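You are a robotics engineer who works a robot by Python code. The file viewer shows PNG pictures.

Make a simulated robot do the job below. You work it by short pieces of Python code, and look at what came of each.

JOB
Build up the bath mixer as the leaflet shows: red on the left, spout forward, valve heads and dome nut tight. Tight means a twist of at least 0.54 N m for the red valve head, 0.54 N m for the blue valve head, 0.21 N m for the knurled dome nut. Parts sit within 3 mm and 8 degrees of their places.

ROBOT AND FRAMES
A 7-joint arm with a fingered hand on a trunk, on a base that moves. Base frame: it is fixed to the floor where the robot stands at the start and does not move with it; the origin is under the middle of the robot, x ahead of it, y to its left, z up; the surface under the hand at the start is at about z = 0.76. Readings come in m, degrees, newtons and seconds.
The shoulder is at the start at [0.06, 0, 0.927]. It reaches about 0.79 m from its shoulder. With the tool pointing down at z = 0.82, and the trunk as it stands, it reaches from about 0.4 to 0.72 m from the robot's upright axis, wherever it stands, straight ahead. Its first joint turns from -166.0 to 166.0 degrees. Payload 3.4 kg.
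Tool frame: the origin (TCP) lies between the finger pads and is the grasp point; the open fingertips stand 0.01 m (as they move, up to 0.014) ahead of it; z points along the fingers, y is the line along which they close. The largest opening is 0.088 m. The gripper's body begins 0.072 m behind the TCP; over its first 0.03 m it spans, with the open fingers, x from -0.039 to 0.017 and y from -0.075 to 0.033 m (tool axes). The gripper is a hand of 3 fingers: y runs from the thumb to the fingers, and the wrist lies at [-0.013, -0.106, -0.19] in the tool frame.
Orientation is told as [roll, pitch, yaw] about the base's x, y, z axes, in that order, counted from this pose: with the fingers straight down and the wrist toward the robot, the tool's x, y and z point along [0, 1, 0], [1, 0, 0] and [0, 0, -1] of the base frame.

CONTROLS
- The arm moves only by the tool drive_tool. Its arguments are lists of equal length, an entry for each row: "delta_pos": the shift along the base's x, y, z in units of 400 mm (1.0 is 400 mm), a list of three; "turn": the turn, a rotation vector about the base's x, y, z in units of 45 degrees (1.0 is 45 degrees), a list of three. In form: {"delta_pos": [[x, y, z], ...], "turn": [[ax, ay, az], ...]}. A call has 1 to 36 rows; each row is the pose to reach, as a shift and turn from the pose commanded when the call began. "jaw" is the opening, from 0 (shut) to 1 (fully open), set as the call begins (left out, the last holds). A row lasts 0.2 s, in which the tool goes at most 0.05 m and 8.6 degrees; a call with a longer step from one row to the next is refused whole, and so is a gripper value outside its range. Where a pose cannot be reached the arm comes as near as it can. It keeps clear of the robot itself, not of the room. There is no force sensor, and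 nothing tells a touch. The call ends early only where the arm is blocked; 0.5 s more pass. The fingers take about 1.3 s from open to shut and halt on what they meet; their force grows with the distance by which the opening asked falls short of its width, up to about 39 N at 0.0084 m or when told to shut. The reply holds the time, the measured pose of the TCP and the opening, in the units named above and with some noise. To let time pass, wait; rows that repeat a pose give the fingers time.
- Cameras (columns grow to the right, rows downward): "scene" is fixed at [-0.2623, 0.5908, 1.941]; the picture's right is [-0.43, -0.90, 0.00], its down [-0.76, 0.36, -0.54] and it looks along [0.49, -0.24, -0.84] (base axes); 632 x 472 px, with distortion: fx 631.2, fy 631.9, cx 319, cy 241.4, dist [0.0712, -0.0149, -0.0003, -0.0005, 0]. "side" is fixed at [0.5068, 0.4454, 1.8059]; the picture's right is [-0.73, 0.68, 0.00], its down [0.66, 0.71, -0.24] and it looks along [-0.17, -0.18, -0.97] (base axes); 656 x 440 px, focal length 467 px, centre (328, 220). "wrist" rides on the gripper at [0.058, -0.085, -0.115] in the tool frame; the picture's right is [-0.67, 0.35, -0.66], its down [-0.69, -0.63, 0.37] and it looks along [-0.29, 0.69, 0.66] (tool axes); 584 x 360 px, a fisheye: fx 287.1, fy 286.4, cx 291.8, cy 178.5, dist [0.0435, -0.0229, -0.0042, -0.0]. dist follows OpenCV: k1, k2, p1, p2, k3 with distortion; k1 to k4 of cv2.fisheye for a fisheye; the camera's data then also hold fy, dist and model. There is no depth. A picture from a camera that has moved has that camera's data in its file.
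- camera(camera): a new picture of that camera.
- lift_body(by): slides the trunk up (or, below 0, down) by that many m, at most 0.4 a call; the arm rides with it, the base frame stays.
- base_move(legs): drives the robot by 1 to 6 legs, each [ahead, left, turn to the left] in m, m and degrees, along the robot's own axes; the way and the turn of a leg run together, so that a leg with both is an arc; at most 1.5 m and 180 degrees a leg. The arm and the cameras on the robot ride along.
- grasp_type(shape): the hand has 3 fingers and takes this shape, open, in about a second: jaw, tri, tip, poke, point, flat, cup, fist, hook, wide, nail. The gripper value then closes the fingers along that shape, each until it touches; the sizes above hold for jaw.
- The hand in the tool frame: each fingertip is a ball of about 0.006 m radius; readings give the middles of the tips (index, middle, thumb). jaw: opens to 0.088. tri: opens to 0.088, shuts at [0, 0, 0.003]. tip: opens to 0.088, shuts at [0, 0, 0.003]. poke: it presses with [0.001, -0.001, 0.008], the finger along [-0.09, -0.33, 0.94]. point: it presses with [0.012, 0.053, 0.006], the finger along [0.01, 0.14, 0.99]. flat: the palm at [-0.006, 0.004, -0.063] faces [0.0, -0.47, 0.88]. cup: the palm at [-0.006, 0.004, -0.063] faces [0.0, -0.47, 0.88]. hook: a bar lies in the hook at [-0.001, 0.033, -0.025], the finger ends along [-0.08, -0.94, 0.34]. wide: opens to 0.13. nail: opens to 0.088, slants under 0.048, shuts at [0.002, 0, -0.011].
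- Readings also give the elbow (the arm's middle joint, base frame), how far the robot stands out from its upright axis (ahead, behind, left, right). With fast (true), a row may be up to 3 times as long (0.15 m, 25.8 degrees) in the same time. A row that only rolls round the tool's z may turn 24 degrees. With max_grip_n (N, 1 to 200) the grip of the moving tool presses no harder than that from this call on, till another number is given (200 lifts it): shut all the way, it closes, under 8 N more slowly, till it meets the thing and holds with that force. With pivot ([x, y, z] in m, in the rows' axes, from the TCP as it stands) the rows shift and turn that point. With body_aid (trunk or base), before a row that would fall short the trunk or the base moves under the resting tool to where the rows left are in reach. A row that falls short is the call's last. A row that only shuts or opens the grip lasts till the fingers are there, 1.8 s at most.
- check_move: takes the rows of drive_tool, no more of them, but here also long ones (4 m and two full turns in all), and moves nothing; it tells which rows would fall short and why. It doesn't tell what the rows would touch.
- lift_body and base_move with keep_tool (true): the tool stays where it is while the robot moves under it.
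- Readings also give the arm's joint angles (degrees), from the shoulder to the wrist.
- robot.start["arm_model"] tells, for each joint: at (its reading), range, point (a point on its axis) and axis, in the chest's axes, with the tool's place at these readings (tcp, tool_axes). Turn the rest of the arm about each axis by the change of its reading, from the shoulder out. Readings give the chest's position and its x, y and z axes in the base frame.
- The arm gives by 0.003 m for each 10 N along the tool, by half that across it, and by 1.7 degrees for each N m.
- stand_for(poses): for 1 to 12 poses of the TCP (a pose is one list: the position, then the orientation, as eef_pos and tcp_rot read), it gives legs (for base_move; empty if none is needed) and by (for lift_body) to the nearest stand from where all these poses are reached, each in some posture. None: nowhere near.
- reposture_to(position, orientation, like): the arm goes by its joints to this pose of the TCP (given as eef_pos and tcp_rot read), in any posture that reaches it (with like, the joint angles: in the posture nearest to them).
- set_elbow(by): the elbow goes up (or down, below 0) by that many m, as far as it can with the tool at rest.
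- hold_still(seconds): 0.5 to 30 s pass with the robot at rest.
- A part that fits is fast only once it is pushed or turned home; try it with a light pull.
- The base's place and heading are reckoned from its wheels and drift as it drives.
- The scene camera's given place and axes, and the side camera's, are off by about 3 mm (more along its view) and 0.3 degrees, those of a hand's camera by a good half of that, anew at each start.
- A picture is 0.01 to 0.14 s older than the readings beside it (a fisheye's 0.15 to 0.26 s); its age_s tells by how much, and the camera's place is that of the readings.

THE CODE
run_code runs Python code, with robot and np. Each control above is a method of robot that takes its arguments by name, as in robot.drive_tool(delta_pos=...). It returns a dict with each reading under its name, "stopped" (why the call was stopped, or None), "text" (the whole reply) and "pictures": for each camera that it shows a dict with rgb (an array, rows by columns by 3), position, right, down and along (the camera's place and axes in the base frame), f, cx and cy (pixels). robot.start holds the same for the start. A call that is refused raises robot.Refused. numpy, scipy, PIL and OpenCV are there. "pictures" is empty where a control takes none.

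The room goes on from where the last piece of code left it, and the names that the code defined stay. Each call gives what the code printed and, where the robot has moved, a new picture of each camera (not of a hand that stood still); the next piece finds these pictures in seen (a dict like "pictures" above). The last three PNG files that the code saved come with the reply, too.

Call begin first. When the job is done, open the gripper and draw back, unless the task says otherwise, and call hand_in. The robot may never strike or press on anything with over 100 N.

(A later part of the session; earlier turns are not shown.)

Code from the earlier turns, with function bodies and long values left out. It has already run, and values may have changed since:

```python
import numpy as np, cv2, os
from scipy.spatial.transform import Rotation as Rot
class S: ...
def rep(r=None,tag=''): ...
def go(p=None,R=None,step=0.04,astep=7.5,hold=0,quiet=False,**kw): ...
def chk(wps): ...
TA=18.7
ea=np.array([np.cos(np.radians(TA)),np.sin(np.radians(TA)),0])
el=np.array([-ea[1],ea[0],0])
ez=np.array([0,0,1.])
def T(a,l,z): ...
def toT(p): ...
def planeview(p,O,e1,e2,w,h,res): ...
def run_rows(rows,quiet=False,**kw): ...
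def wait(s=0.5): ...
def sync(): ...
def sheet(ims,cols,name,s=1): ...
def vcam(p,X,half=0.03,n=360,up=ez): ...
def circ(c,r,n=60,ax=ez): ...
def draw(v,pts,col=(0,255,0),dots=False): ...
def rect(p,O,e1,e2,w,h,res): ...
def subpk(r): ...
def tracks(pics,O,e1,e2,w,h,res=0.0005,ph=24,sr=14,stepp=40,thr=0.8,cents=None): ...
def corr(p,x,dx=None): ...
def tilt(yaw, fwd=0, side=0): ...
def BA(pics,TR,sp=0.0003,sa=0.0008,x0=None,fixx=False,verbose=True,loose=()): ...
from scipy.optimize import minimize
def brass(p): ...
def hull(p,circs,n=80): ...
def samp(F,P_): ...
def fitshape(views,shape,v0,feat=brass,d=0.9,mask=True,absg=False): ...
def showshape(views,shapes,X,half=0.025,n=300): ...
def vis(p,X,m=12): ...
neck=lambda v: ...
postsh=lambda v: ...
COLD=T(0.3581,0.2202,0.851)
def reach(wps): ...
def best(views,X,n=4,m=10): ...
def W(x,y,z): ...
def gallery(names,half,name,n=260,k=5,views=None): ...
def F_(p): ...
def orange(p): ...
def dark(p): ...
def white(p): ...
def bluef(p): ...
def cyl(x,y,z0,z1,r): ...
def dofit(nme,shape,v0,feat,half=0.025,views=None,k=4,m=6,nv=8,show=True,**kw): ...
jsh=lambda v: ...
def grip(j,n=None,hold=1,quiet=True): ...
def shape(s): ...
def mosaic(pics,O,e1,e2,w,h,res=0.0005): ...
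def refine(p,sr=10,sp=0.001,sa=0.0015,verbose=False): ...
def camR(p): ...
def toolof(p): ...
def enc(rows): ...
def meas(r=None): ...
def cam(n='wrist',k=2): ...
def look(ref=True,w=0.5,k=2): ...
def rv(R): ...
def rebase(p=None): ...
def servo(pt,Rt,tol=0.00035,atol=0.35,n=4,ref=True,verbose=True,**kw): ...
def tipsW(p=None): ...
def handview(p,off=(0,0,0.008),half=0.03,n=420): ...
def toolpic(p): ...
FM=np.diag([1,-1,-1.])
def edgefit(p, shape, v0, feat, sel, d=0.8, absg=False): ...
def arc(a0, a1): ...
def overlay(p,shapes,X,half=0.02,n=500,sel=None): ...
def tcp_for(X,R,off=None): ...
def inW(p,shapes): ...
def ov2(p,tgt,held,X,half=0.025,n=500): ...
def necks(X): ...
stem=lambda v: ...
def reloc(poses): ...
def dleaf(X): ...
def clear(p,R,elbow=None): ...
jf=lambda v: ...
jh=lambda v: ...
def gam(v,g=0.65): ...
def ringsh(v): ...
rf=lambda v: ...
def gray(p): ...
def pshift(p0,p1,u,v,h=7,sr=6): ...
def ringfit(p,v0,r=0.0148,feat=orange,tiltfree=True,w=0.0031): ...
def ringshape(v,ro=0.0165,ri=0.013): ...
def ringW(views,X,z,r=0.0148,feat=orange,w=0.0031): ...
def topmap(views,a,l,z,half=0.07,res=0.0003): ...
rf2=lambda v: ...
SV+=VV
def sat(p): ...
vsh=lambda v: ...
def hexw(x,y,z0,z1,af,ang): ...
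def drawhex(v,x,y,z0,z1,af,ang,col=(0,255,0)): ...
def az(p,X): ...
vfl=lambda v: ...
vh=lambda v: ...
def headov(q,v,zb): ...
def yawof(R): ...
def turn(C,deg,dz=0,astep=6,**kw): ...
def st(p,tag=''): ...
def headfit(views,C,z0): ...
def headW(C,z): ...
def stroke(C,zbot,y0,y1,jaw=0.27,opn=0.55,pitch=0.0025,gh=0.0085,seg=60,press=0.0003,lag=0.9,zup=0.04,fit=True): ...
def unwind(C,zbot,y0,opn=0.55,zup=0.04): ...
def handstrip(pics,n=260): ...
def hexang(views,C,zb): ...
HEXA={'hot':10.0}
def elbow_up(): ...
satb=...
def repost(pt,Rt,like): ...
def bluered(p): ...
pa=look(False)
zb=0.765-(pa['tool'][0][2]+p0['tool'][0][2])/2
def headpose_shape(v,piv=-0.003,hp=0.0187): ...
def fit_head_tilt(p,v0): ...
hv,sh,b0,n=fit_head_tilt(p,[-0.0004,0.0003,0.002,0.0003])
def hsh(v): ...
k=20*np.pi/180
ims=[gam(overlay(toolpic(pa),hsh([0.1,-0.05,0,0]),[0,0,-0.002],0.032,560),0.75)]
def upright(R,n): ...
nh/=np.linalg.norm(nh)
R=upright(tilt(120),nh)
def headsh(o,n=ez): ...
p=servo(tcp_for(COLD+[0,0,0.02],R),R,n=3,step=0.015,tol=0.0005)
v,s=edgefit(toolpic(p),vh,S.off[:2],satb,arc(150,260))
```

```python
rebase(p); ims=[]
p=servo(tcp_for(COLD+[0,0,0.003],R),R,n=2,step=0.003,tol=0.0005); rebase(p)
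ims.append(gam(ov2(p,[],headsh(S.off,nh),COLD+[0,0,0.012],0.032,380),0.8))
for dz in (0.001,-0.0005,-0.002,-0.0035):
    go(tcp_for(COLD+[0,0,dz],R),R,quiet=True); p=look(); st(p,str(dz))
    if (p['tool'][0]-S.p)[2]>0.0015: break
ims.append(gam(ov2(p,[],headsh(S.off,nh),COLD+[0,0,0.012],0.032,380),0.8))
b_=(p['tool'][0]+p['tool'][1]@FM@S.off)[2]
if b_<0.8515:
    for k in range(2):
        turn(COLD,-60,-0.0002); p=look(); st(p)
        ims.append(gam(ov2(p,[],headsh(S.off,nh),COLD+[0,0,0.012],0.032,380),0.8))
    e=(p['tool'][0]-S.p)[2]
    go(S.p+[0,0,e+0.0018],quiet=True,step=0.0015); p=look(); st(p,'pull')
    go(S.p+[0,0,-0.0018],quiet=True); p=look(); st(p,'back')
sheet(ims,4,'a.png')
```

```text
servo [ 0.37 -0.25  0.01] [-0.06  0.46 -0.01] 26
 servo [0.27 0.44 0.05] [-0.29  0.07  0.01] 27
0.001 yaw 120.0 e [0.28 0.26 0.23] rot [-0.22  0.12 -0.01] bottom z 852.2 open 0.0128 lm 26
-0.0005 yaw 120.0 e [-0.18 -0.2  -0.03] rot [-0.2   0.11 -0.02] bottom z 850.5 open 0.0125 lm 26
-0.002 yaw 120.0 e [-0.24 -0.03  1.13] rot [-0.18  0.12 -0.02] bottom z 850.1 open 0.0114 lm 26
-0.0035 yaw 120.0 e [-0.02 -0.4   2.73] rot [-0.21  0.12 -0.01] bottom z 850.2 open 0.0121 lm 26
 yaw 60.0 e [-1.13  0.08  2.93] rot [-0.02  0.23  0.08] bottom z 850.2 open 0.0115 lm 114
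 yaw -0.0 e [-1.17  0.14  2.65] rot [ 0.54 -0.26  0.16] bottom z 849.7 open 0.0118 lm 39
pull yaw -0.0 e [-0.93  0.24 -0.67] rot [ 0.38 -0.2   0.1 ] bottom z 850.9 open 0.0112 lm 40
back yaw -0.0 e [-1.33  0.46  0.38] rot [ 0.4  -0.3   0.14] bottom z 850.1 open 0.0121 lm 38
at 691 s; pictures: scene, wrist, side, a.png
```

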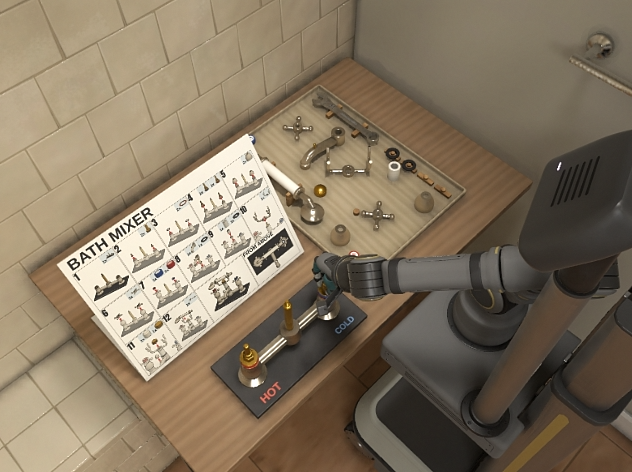

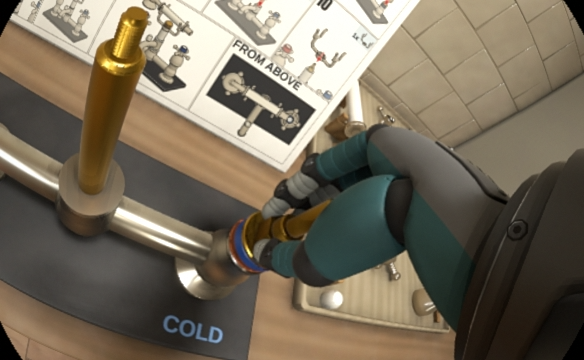

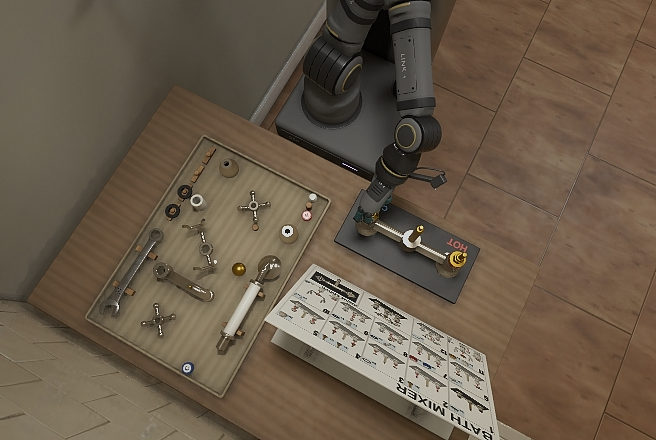

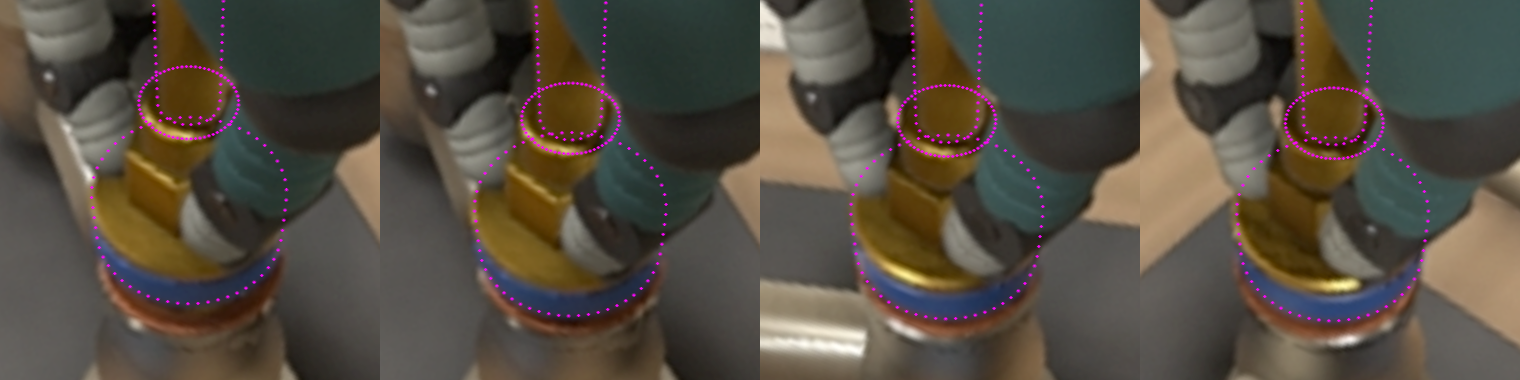

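```python
grip(0.55); p=look(); rebase(p); go(COLD+[0,0,0.04],tilt(0),quiet=True,step=0.015)
zb_cold,vs=unwind(COLD,0.8495,130)
ims=[gam(ov2(q,headW(COLD,zb_cold),[],COLD+[0,0,0.024],0.04,200),0.8)['rgb'] for q in vs]
ok=True
for k in range(4):
    pics=stroke(COLD,zb_cold,130,0,pitch=0.0015,gh=0.009,lag=0.5,seg=65); ims+=handstrip(pics,200)+[np.zeros((200,200,3),np.uint8)]*(3-len(pics))
    lagged=rv(pics[-1]['tool'][1]@S.R.T)[2]>0.5
    z,vs=unwind(COLD,zb_cold-0.0005,130)
    d=zb_cold-z; zb_cold=z
    if lagged or d<0.00015: break
sheet(ims,9,'a.png'); rep()
```

```text
HEAD [ -0.3   -0.15 849.2 ] 0.23
grip yaw 130.0 e [ 0.1  -0.29  0.01] rot [ 0.38  0.12 -0.1 ] bottom z 848.9 open 0.0253 lm 19
     yaw 65.0 e [-0.71  0.34 -0.16] rot [ 0.3  -0.6   0.32] bottom z 848.5 open 0.0265 lm 118
     yaw -0.0 e [-1.36  0.5  -0.49] rot [ 0.01 -0.71  0.17] bottom z 847.9 open 0.0256 lm 33
HEAD [ -0.32  -0.07 848.75] 0.24
grip yaw 130.0 e [-0.33  0.55 -0.15] rot [ 0.09 -0.25 -0.09] bottom z 848.3 open 0.0269 lm 17
     yaw 65.0 e [-0.45 -0.39  0.86] rot [ 0.2  -0.31 -0.1 ] bottom z 849.0 open 0.026 lm 116
     yaw -0.0 e [-0.73 -0.18  0.66] rot [ 0.14 -0.32 -0.11] bottom z 848.6 open 0.0261 lm 33
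HEAD [ -0.31  -0.13 848.08] 0.22
grip yaw 130.0 e [ 0.56 -0.07 -0.41] rot [ 0.05 -0.   -0.01] bottom z 847.4 open 0.0243 lm 18
     yaw 65.0 e [-0.74 -0.32 -0.35] rot [ 0.19 -0.31  0.3 ] bottom z 847.2 open 0.0242 lm 117
     yaw -0.0 e [-1.6   0.08 -0.48] rot [-0.16 -0.48  0.05] bottom z 846.8 open 0.0262 lm 33
HEAD [ -0.13  -0.12 847.39] 0.22
grip yaw 130.0 e [-0.1  -0.39 -0.33] rot [ 0.08 -0.19  0.4 ] bottom z 846.8 open 0.0263 lm 17
     yaw 65.0 e [-0.64 -1.5  -0.14] rot [ 0.09 -0.31  0.48] bottom z 846.7 open 0.0259 lm 117
     yaw -0.0 e [-1.84 -0.7  -0.8 ] rot [-0.02 -0.48  0.24] bottom z 845.7 open 0.0261 lm 33
HEAD [ -0.14  -0.08 846.89] 0.23
 t 778.3 pos [0.2699, 0.3238, 0.8905] rot [-0.1, 0.0, 129.9] open 0.0483 err mm [ 3.1 -1.  -0.9] deg [-0.2 -0.2 -0.3] q [-68.2, -3.8, -44.1, 119.3, 38.0, 66.5, -103.5]
at 778 s; pictures: scene, wrist, side, a.png
```

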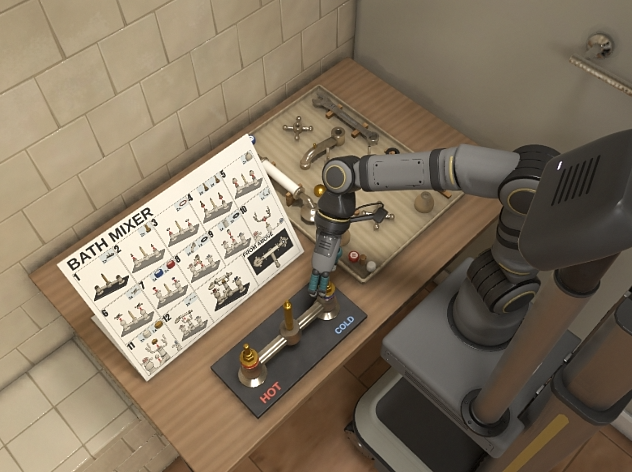

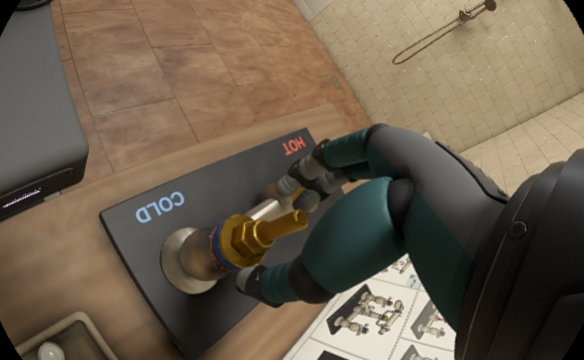

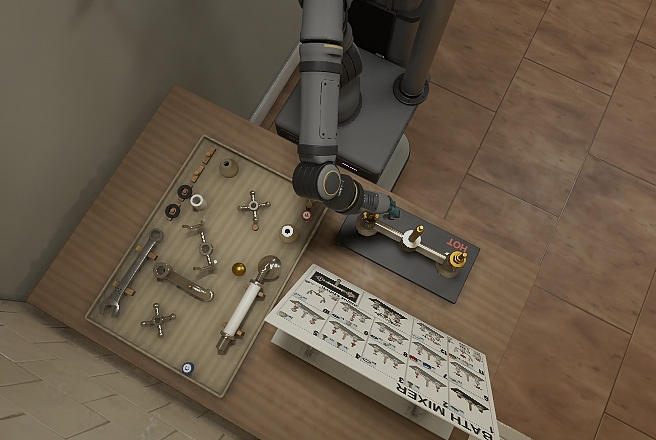

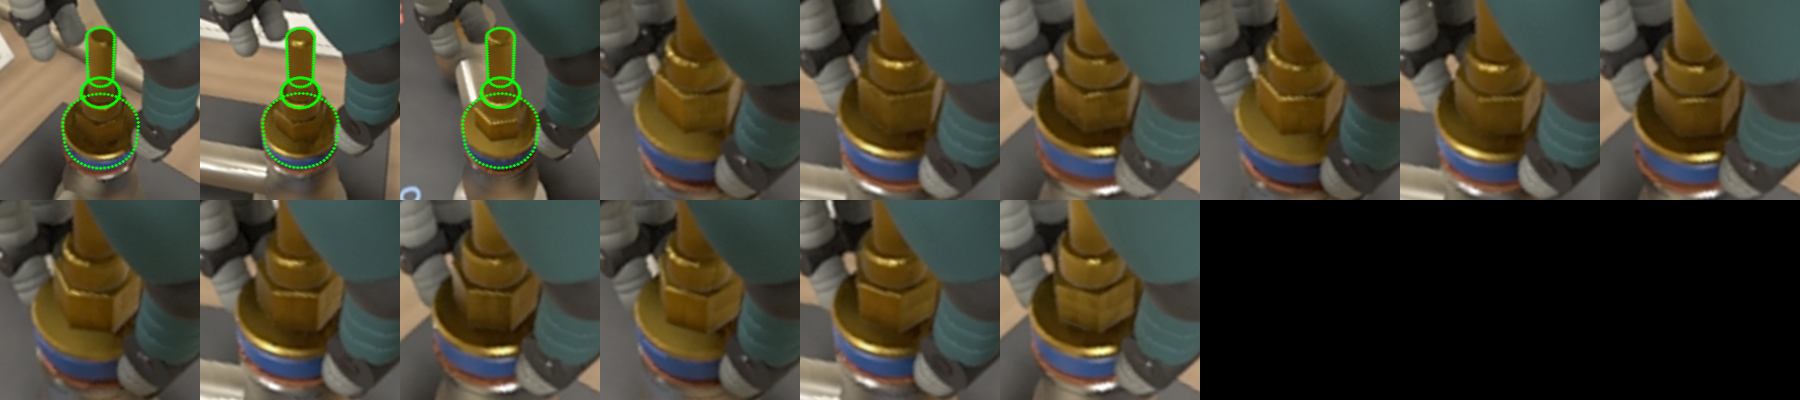

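```python
ims=[]
for k in range(3):
    pics=stroke(COLD,zb_cold,130,0,jaw=0.28,pitch=0.0015,gh=0.009,lag=0.62,seg=65 if k==0 else 26); ims+=handstrip(pics,200)+[np.zeros((200,200,3),np.uint8)]*(6-len(pics))
    lagged=rv(pics[-1]['tool'][1]@S.R.T)[2]>0.62
    z,vs=unwind(COLD,zb_cold-0.0004,130)
    for q in vs: q['near']=False
    print('hex',hexang(vs,COLD,z))
    d=zb_cold-z; zb_cold=z
    if lagged or d<0.0003: break
sheet(ims,6,'a.png'); rep()
```

```text
grip yaw 130.0 e [-0.66 -0.79 -0.15] rot [-0.31  0.22  0.3 ] bottom z 846.4 open 0.0251 lm 17
     yaw 65.0 e [-0.82 -0.67 -0.07] rot [ 0.11 -0.03  0.33] bottom z 846.3 open 0.0267 lm 115
     yaw -0.0 e [-0.72 -0.15 -0.18] rot [ 0.05 -0.25 -0.1 ] bottom z 845.9 open 0.0267 lm 33
HEAD [ -0.28  -0.14 846.48] 0.23
hex (0.0, 1.6155822263205046)
grip yaw 130.0 e [ 0.06 -0.77 -0.18] rot [ 0.25 -0.05  0.02] bottom z 846.0 open 0.0256 lm 18
     yaw 104.0 e [-0.42 -1.33 -0.35] rot [ 0.15 -0.15  0.16] bottom z 845.7 open 0.0278 lm 35
     yaw 78.0 e [-0.83 -1.38  0.07] rot [ 0.05 -0.3  -0.03] bottom z 846.0 open 0.027 lm 119
     yaw 52.0 e [-1.67 -1.62 -0.41] rot [ 0.21 -0.34  0.14] bottom z 845.4 open 0.0272 lm 105
     yaw 26.0 e [-2.07 -1.31 -0.89] rot [ 0.11 -0.53 -0.08] bottom z 844.9 open 0.0266 lm 60
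     yaw -0.0 e [-2.24 -0.3  -0.71] rot [-0.16 -0.54 -0.07] bottom z 844.9 open 0.0268 lm 32
HEAD [ -0.18  -0.08 845.88] 0.23
hex (49.5, 1.3563137322434005)
grip yaw 130.0 e [ 0.31 -0.23 -0.51] rot [-0.18  0.08 -0.16] bottom z 845.1 open 0.0253 lm 17
     yaw 104.0 e [-0.32  0.09 -0.44] rot [-0.1   0.01 -0.22] bottom z 845.0 open 0.0266 lm 36
     yaw 78.0 e [-0.61 -0.34 -0.12] rot [ 0.24 -0.25 -0.01] bottom z 845.2 open 0.0267 lm 120
     yaw 52.0 e [-0.67 -0.55 -0.47] rot [-0.15 -0.22  0.  ] bottom z 844.8 open 0.0266 lm 104
     yaw 26.0 e [-1.14 -0.14 -0.58] rot [ 0.05 -0.18  0.01] bottom z 844.6 open 0.0266 lm 59
     yaw -0.0 e [-1.74  0.01 -0.76] rot [ 0.03 -0.22  0.06] bottom z 844.3 open 0.027 lm 32
HEAD [ -0.07  -0.12 845.19] 0.24
hex (37.0, 1.4258572890274668)
 t 845.1 pos [0.2684, 0.3239, 0.8916] rot [0.1, 0.2, 129.7] open 0.0476 err mm [ 1.6 -0.9  0.2] deg [-0.3 -0.2 -0.5] q [-68.1, -4.3, -43.7, 119.2, 37.4, 66.5, -102.4]
at 845 s; pictures: scene, wrist, side, a.png
```

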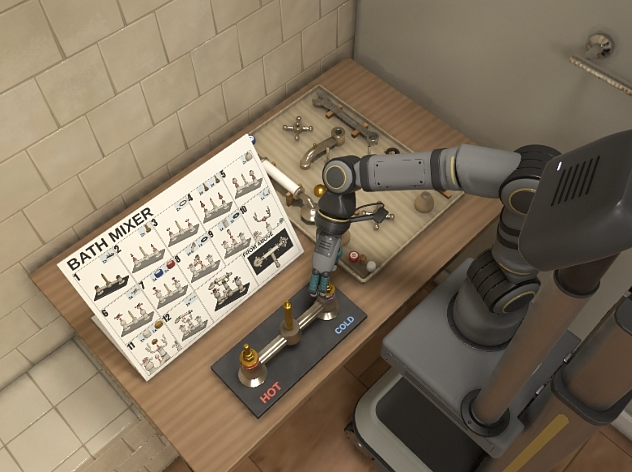

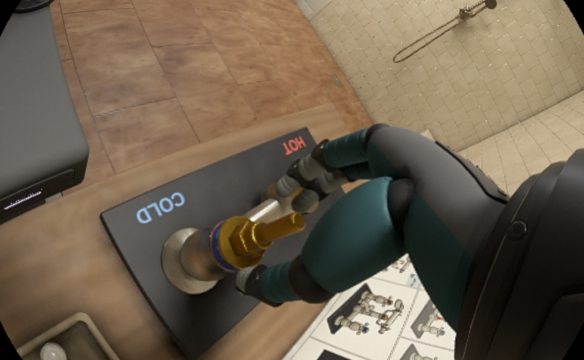

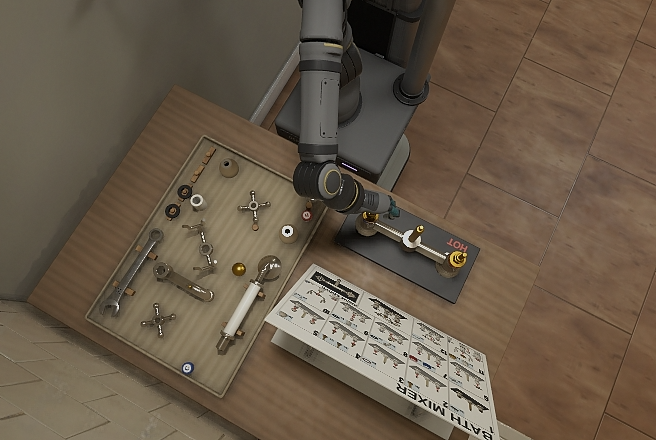

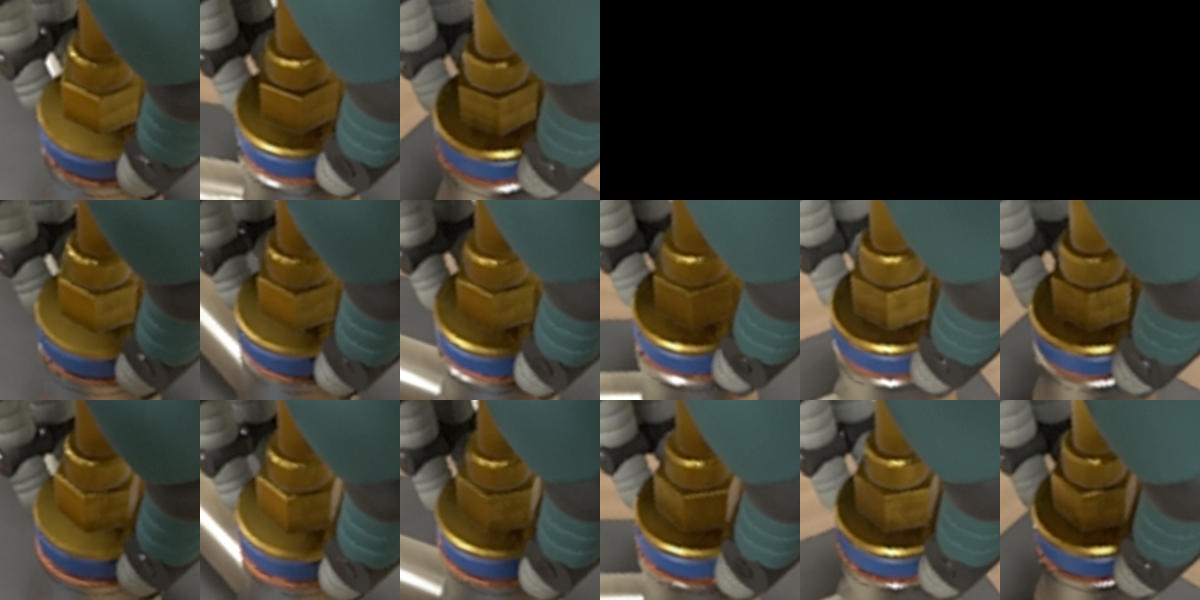

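```python
go(COLD+[0,0,0.04],tilt(105),quiet=True,astep=12)
pics=stroke(COLD,zb_cold,105,15,jaw=0.28,pitch=0.0015,gh=0.009,lag=0.45,seg=15)
print([hexang([q],COLD,zb_cold-0.0002)[0] for q in pics])
z,vs=unwind(COLD,zb_cold-0.0002,115)
for q in vs: q['near']=False
print('hex',hexang(vs,COLD,z)); zb_cold=z
sheet(handstrip(pics,230),7,'a.png')
```

```text
grip yaw 105.0 e [-0.35  0.3   0.48] rot [-0.4   0.04  0.24] bottom z 845.4 open 0.0271 lm 32
     yaw 90.0 e [-0.72 -0.    0.32] rot [0.13 0.15 0.23] bottom z 845.1 open 0.027 lm 89
     yaw 75.0 e [-0.68  0.03 -0.06] rot [0.12 0.02 0.24] bottom z 844.7 open 0.027 lm 124
     yaw 60.0 e [-0.95 -0.08  0.02] rot [0.31 0.26 0.62] bottom z 844.7 open 0.026 lm 110
lag!
[37.5, 18.0, 10.0, 7.0]
HEAD [ -0.14  -0.04 845.34] 0.24
hex (10.0, 1.5883238494799417)
at 863 s; pictures: scene, wrist, side, a.png
```

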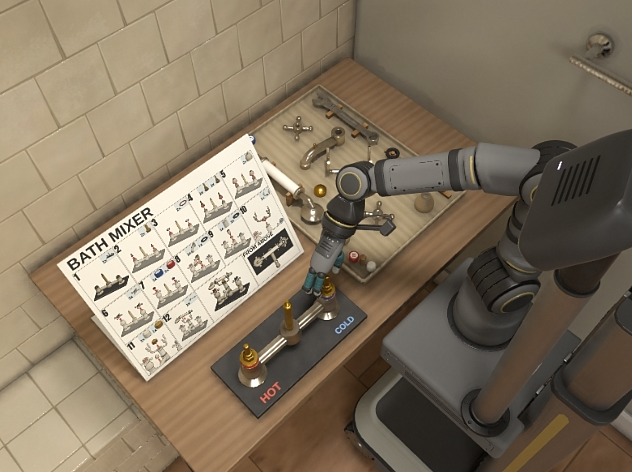

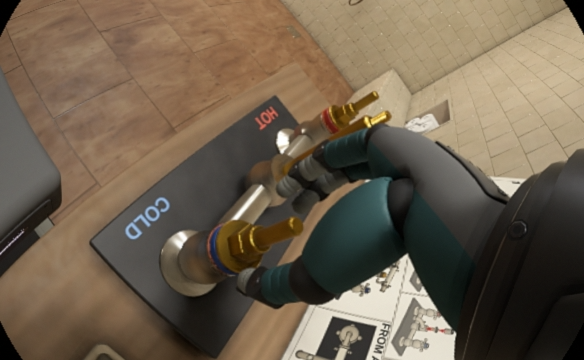

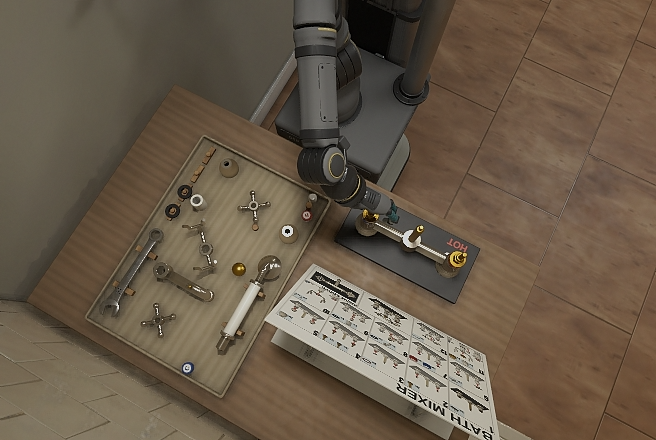

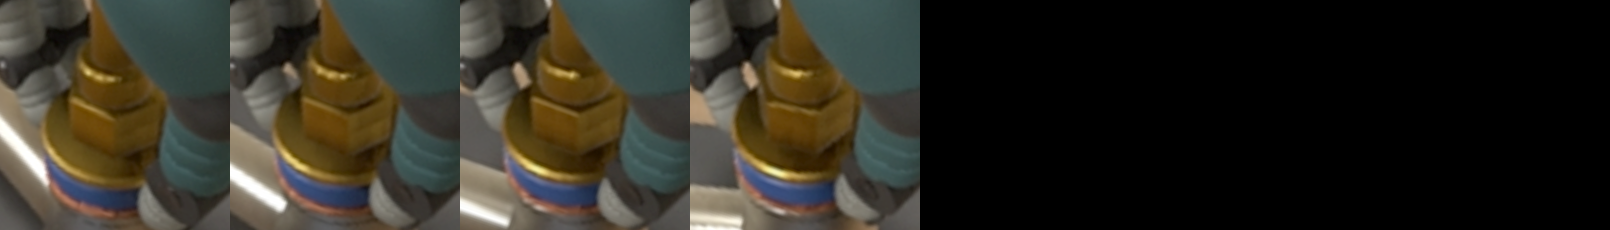

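```python
HEXA['cold']=10.0
go([S.p[0],S.p[1],0.96],quiet=True); go(T(0.47,0.05,0.95),tilt(50),quiet=True); go(T(0.58,-0.12,0.90),tilt(10),quiet=True)
PV=[]
for a,l,z,y in [(0.66,-0.22,0.86,-10),(0.73,-0.20,0.86,-5),(0.62,-0.20,0.85,-50),(0.68,-0.20,0.85,-55),(0.66,-0.16,0.85,50),(0.70,-0.17,0.85,30)]:
    p,R=T(a,l,z),tilt(y); ok,t=reach([(p,R)])
    if not ok: print(a,l,y,t[:160]); continue
    go(p,R,quiet=True); PV.append(look(False))
SV+=PV; rep()
def topstrip(p,a0,a1,l0,l1,z,res=0.0003):
    # a runs to the right, l upward
    im=planeview(p,T(a0,l1,z),ea,-el,a1-a0,l1-l0,res).copy(); im=(255*(im/255.)**0.75).astype(np.uint8); ov=im.copy()
    for k in np.arange(np.ceil(a0/0.01),a1/0.01):
        x=int(round((k*0.01-a0)/res)); cv2.line(ov,(x,0),(x,im.shape[0]),(0,255,255),1)
        if k%2==0:
            for q in (im,ov): cv2.putText(q,'%d'%(k*10),(x+2,12),0,0.4,(255,255,0),1)
    for k in np.arange(np.ceil(l0/0.01),l1/0.01):
        y=int(round((l1-k*0.01)/res)); cv2.line(ov,(0,y),(im.shape[1],y),(0,255,255),1)
        if k%2==0:
            for q in (im,ov): cv2.putText(q,'%d'%(k*10),(2,y-2),0,0.4,(255,255,0),1)
    return cv2.addWeighted(im,0.85,ov,0.15,0)
sheet([topstrip(p,0.57,0.83,-0.235,-0.145,0.78) for p in PV],2,'a.png')
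```

```text
t 881.3 pos [0.7169, 0.0665, 0.8502] rot [-0.1, 0.2, 30.2] open 0.0481 err mm [ 0.4  0.4 -0.2] deg [-0.2  0.1  0. ] q [10.9, 47.4, -22.9, 58.5, 47.6, 52.0, -55.7]
at 881 s; pictures: scene, wrist, side, a.png
```

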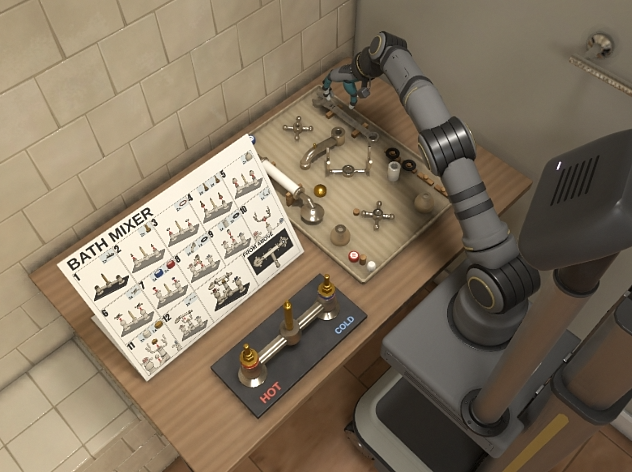

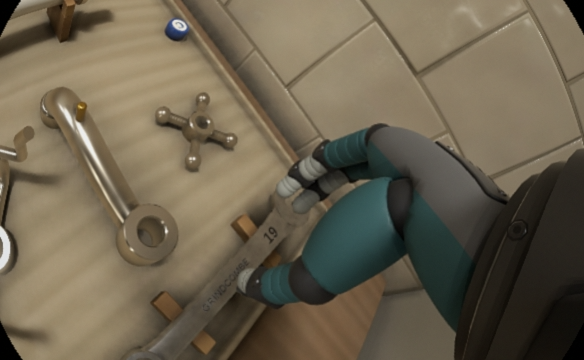

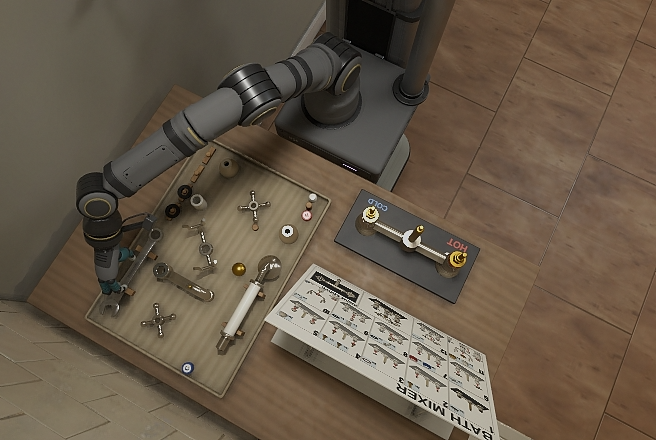

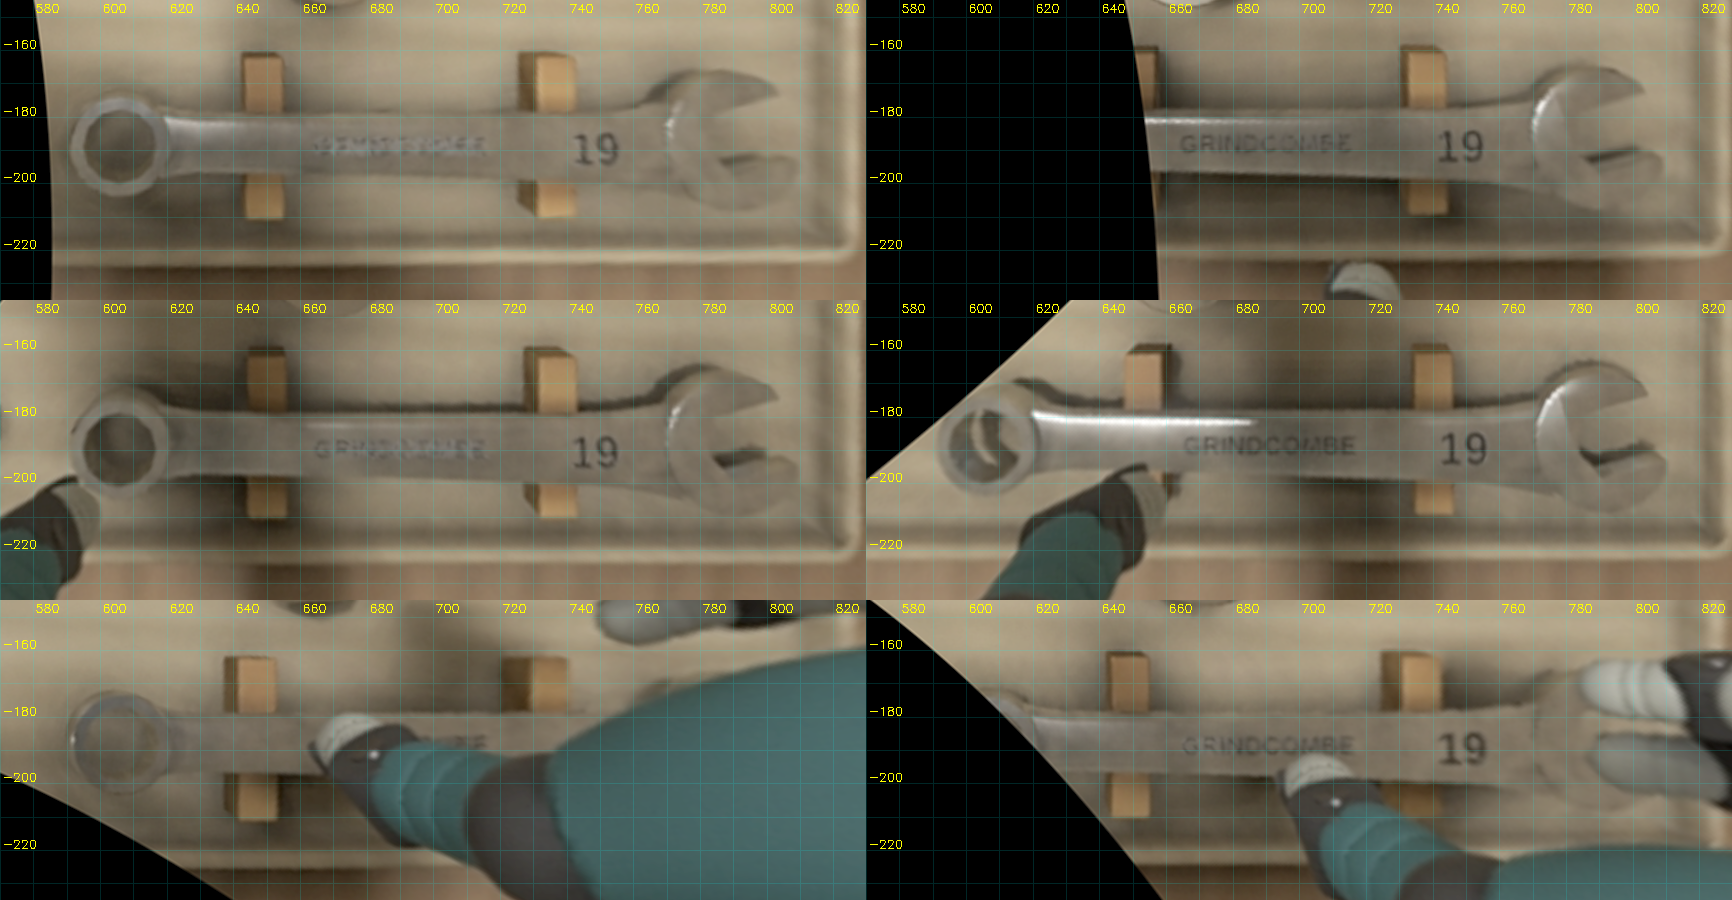

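```python
def sweep(views,a0,a1,l0,l1,zs,res=0.0004):
    out=[]
    for z in zs:
        RS=[rect(p,T(a0,l1,z),ea,-el,a1-a0,l1-l0,res)[0] for p in views]
        RS=[r-cv2.GaussianBlur(r,(0,0),5) for r in RS]
        out.append(np.mean([np.corrcoef(RS[i].ravel(),RS[j].ravel())[0,1] for i in range(len(RS)) for j in range(i)]))
    return zs[int(np.argmax(out))].round(4),round(max(out),2)
zs=np.arange(0.768,0.79,0.0005)
vw=[PV[0],PV[1],PV[2],PV[3],PV[5],SV[6],SV[13],SV[7]]
print('19',sweep(vw[:5]+[SV[6]],0.738,0.76,-0.196,-0.183,zs))
print('block',sweep([PV[0],PV[2],PV[3],PV[4],PV[5],SV[6]],0.637,0.661,-0.176,-0.155,zs))
print('jaw',sweep(vw[:4]+[SV[6]],0.78,0.812,-0.2,-0.168,zs),'ring',sweep([PV[0],PV[2],PV[3],SV[6]],0.588,0.622,-0.206,-0.172,zs))
sheet([topstrip(p,0.755,0.82,-0.215,-0.155,0.7815,0.00013) for p in PV[1:4]],3,'a.png')
print(reach([(T(0.55,0,0.98),tilt(10)),(T(0.35,0.3,1.0),tilt(20)),(T(0.25,0.41,0.95),tilt(-30)),(T(0.24,0.41,0.865),tilt(-65)),(T(0.268,0.41,0.865),tilt(-65)),(T(0.27,0.435,0.865),tilt(-82))])[1][:400])
print(reach([(T(0.55,0,0.95),tilt(40)),(T(0.43,0.12,0.865),tilt(55)),(T(0.411,0.147,0.865),tilt(55)),(T(0.39,0.135,0.865),tilt(38))])[1][:200])
```

```text
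19 (np.float64(0.779), np.float64(0.48))
block (np.float64(0.772), np.float64(0.58))
jaw (np.float64(0.7775), np.float64(0.52)) ring (np.float64(0.7895), np.float64(0.13))
would fall short: row 6 (row 6: joint 6 at its end (1 is at the shoulder); short by 0.024 m and 15.0 degrees; the last pose is in reach with the trunk moved by 0.1 m; with body_aid the robot looks for a place from which the rows are in reach)
fingertips at the last pose, as now bent (base frame): [[0.126, 0.471, 0.861], [0.111, 0.468, 0.862], [0.11, 0.53, 0.864]]
every row is in reach
fingertips at the last pose, as now bent (base frame): [[0.345, 0.278, 0.861], [0.354, 0.266, 0.862], [0.301, 0.235, 0.864]]
at 881 s; pictures: scene, wrist, side, a.png
```

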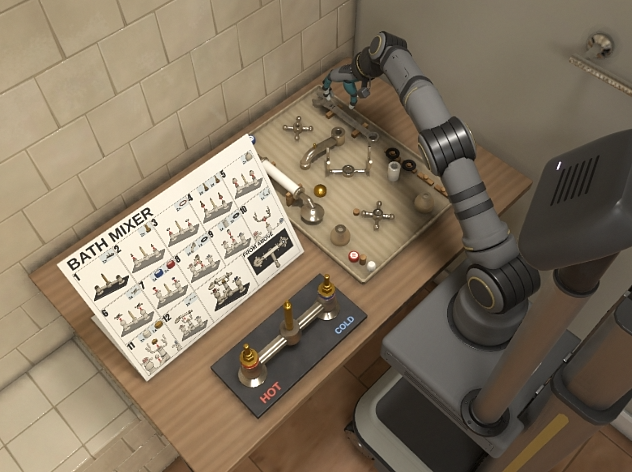

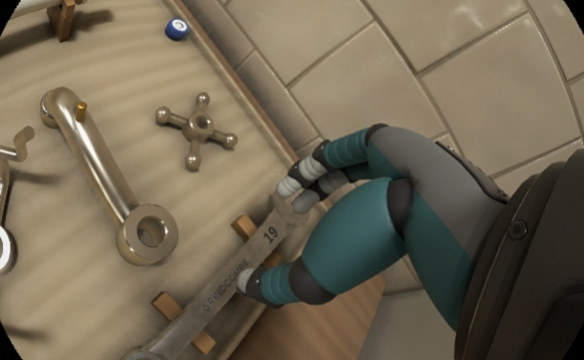

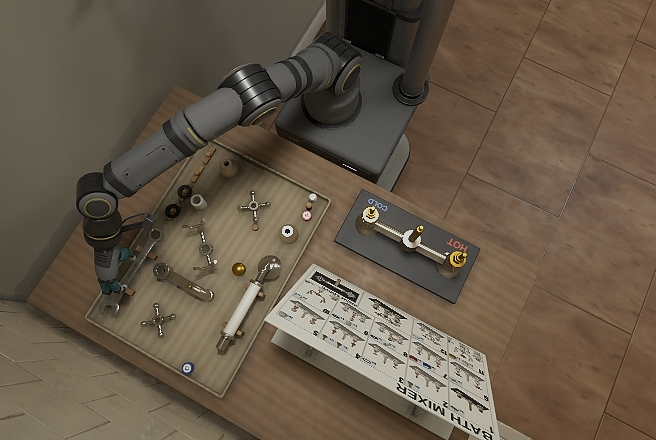

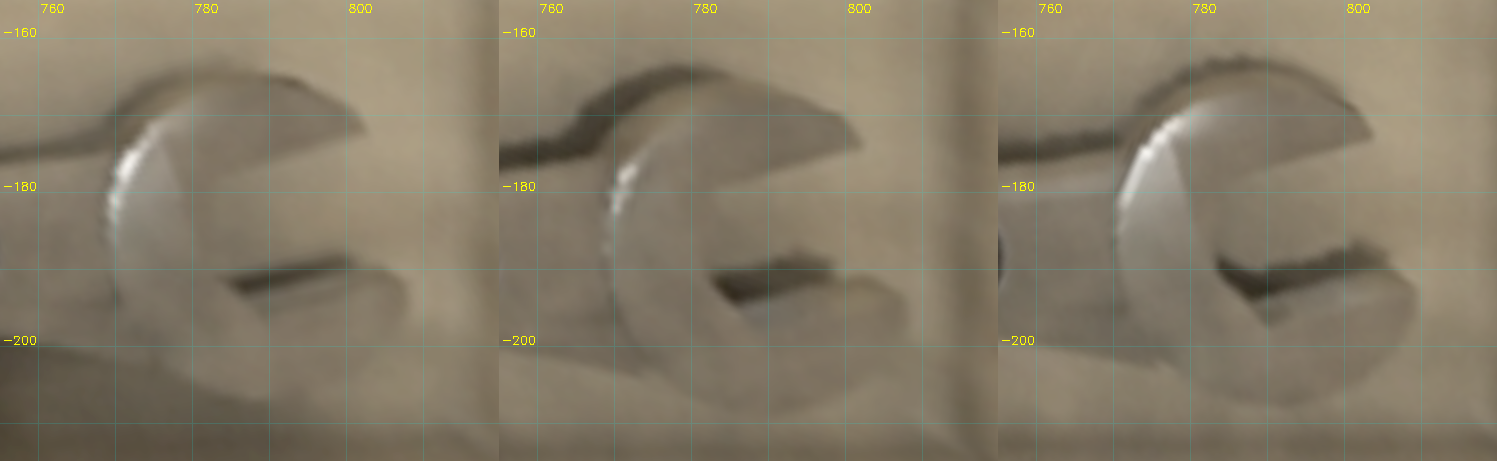

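```python
def chestT(): return toT(S.G@np.array(S.last['chest position'])+S.g)
def stand(a=None,z=None):
    c_=chestT()
    if z is not None and z>c_[2]+0.01: S.last=robot.lift_body(by=float(z-c_[2])); sync()
    if a is not None and abs(a-c_[0])>0.006:
        assert a<0.065 or chestT()[2]>1.02
        S.last=robot.base_move(legs=[[float(a-c_[0]),0,0]]); sync(); print('base',S.last['stopped'])
    if z is not None and z<c_[2]-0.01:
        assert chestT()[0]<0.066
        S.last=robot.lift_body(by=float(z-c_[2])); sync()
    print('chest',chestT())
go(T(0.62,-0.10,0.92),tilt(25),quiet=True); go(T(0.50,0.0,0.93),tilt(40),quiet=True)
stand(0.105,1.036)
reloc([(None,None),(T(0.52,0.04,0.95),tilt(55))])
SP=T(0.705,-0.189,0.776); R=tilt(TA-90)
path=[(T(0.62,-0.1,0.93),tilt(0)),(SP+[0,0,0.10],R),(SP+[0,0,0.003],R)]
ok,t=reach(path); print(t[:300])
go(*path[0],quiet=True,jaw=0.38); go(*path[1],quiet=True)
p=servo(SP+[0,0,0.035],R,n=2,ref=False,step=0.02); rep(); print(S.last['fingertips'])
sheet([topstrip(p,0.66,0.82,-0.225,-0.155,0.779,0.0002)],1,'a.png')
```

```text
base None
chest [0.1035 0.0003 1.0373]
54 0.034 [0.7 1.7 0.4] [0.04 0.03 0.1 ]
48 0.026 [0.6 0.  0.8] [0.13 0.05 0.  ]
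G [ 0.    0.   -0.11] g [ 0.0017 -0.0002  0.0002] chest T [0.1055 0.0005 1.0377]
every row is in reach
fingertips at the last pose, as now bent (base frame): [[0.744, 0.023, 0.775], [0.73, 0.018, 0.775], [0.717, 0.078, 0.777]]
 servo [-1.24 -0.   -0.01] [-0.2  -0.13 -0.31] None
 servo [ 0.77 -0.77  0.66] [0.04 0.24 0.18] None
 t 897.9 pos [0.726, 0.049, 0.811] rot [0.3, -0.1, -71.5] open 0.0323 err mm [-0.6  0.4  0.2] deg [ 0.  -0.3 -0.3] q [-20.2, 81.4, -67.8, 58.2, 34.7, 58.7, 70.7] 
[[0.0075, 0.0232, 0.0042], [-0.0078, 0.022, 0.0035], [0.0005, -0.0229, 0.002]]
at 898 s; pictures: scene, wrist, side, a.png
```

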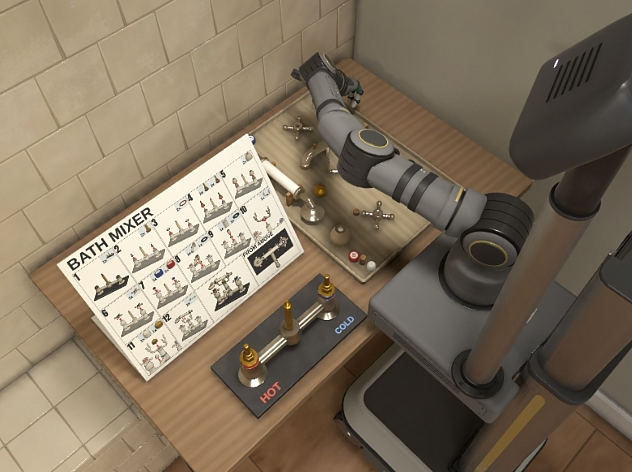

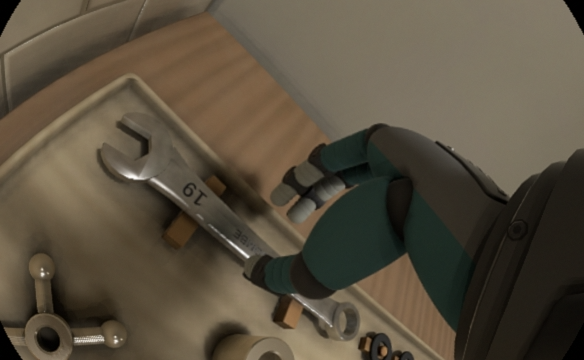

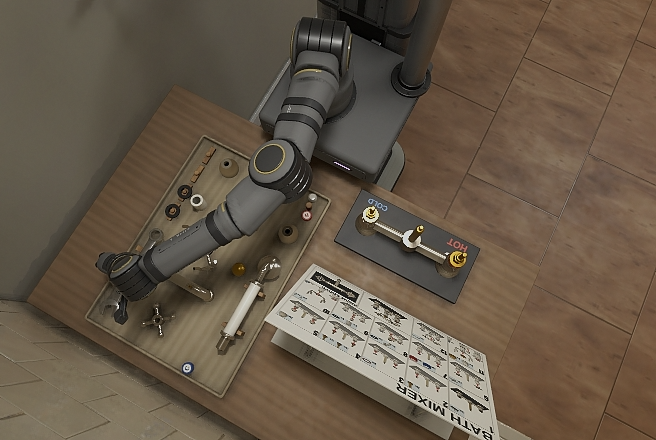

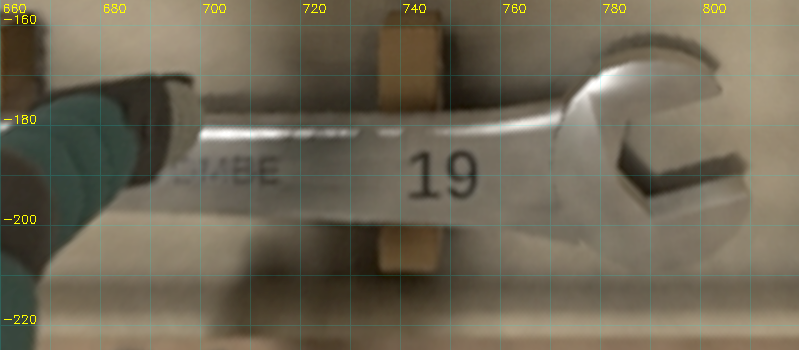

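```python
rebase(p); G=T(0.706,-0.189,0.7786)
p=servo(G+[0,0,0.006],R,n=2,ref=False,step=0.01,tol=0.001); rebase(p)
go(G,R,quiet=True,step=0.003); p0=look(False); print((p0['tool'][0]-G)*1000)
grip(0.26); grip(0.19); grip(0.12); pa=look(False); print(S.last['opening'],S.last['fingertips'],(pa['tool'][0]-G)*1000)
go(S.p+[0,0,0.012],step=0.003,quiet=True); pb=look(False); print(S.last['opening'],S.last['fingertips'])
def toolplane(p,z,x0=-0.01,x1=0.115,y0=-0.03,y1=0.035,res=0.0002):
    im=planeview(toolpic(p),np.array([x0,y1,z]),np.array([1.,0,0]),np.array([0,-1.,0]),x1-x0,y1-y0,res).copy(); im=(255*(im/255.)**0.7).astype(np.uint8); ov=im.copy()
    for k in np.arange(np.ceil(x0/0.01),x1/0.01):
        x=int(round((k*0.01-x0)/res)); cv2.line(ov,(x,0),(x,im.shape[0]),(0,255,255),1)
        for q in (im,ov): cv2.putText(q,'%d'%(k*10),(x+2,12),0,0.4,(255,255,0),1)
    for k in np.arange(np.ceil(y0/0.01),y1/0.01):
        y=int(round((y1-k*0.01)/res)); cv2.line(ov,(0,y),(im.shape[1],y),(0,255,255),1)
        for q in (im,ov): cv2.putText(q,'%d'%(k*10),(2,y-2),0,0.4,(255,255,0),1)
    return cv2.addWeighted(im,0.85,ov,0.15,0)
zs_=0.7805-(p0['tool'][0][2]+pa['tool'][0][2])/2; print(zs_)
sheet([toolplane(q,zs_) for q in (p0,pa,pb)],3,'a.png')
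```

```text
servo [-0.11 -0.21 -0.63] [-0.14 -0.15  0.41] None
 servo [ 0.45  0.45 -0.21] [-0.11 -0.24 -0.24] None
[0.1514 0.2455 0.9182]
0.0101 [[0.008, 0.0118, 0.0024], [-0.0068, 0.0081, 0.0035], [-0.0002, -0.0104, 0.0019]] [ 1.0857  1.4198 -0.0264]
0.0097 [[0.0075, 0.011, 0.0032], [-0.0063, 0.0123, 0.0029], [-0.0004, -0.012, 0.0027]]
0.0014540793931639984
at 907 s; pictures: scene, wrist, side, a.png
```

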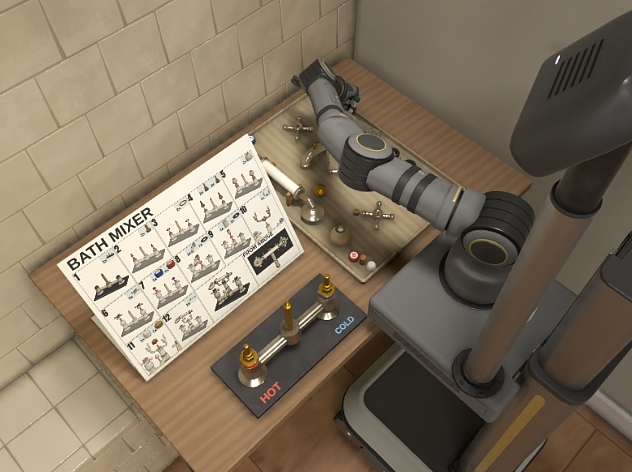

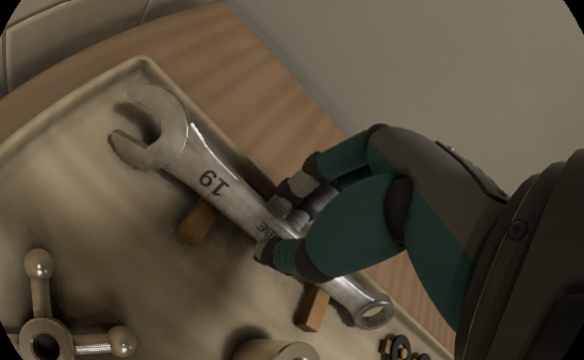

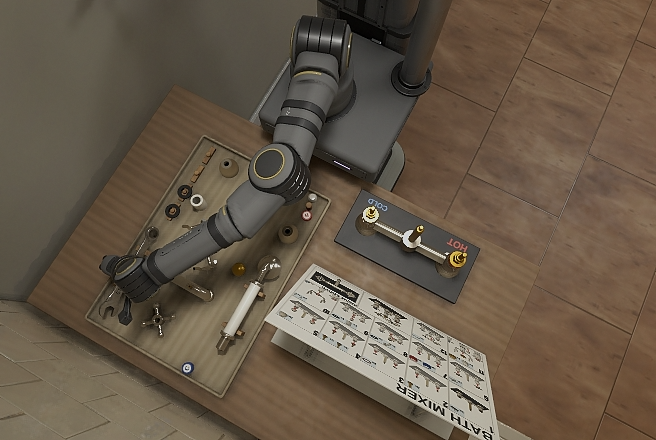

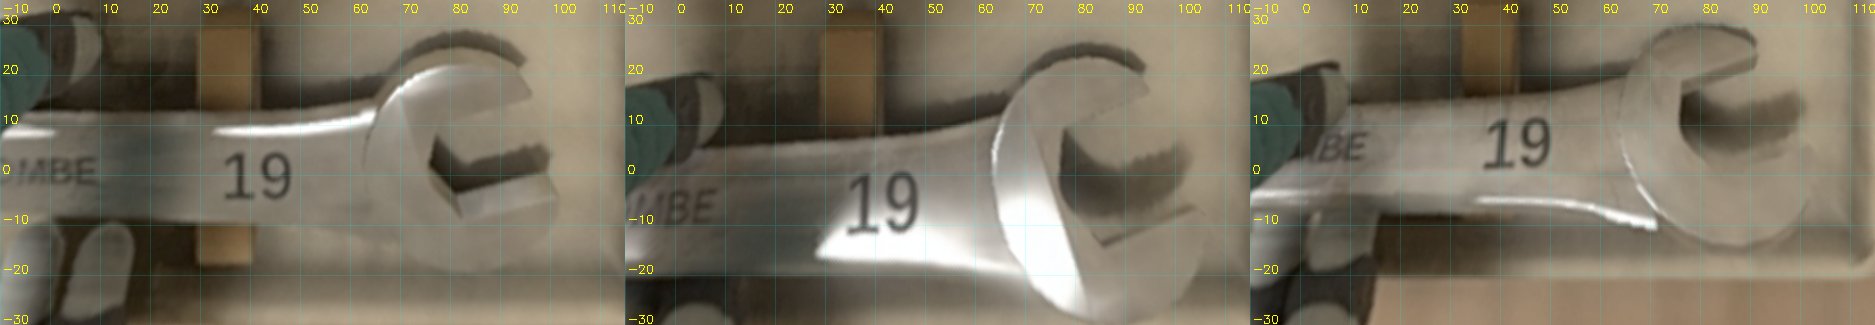

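```python
ims=[]
go(S.p+el*0.005+[0,0,-0.006],step=0.002,quiet=True); p=look(False); print((p['tool'][0]-S.p)*1000,S.last['opening']); ims.append(p)
go(S.p-el*0.002+[0,0,-0.003],step=0.001,quiet=True,jaw=0.2,hold=2); p=look(False); print((p['tool'][0]-S.p)*1000,S.last['opening']); ims.append(p)
go(S.p-el*0.003+[0,0,-0.001],step=0.001,quiet=True,jaw=0.29,hold=2); p=look(False); print((p['tool'][0]-S.p)*1000,S.last['opening']); ims.append(p)
grip(0.39); p=look(False); ims.append(p)
sheet([gam(dict(rgb=q['rgb'][50:340,80:420].copy()),0.7) for q in ims],4,'a.png',1.4)
```

```text
[ 1.0111 -0.6907  0.0844] 0.0125
[-0.1974  0.6096 -0.2401] 0.0168
[1.0035 0.1791 0.3938] 0.024
at 915 s; pictures: scene, wrist, side, a.png
```

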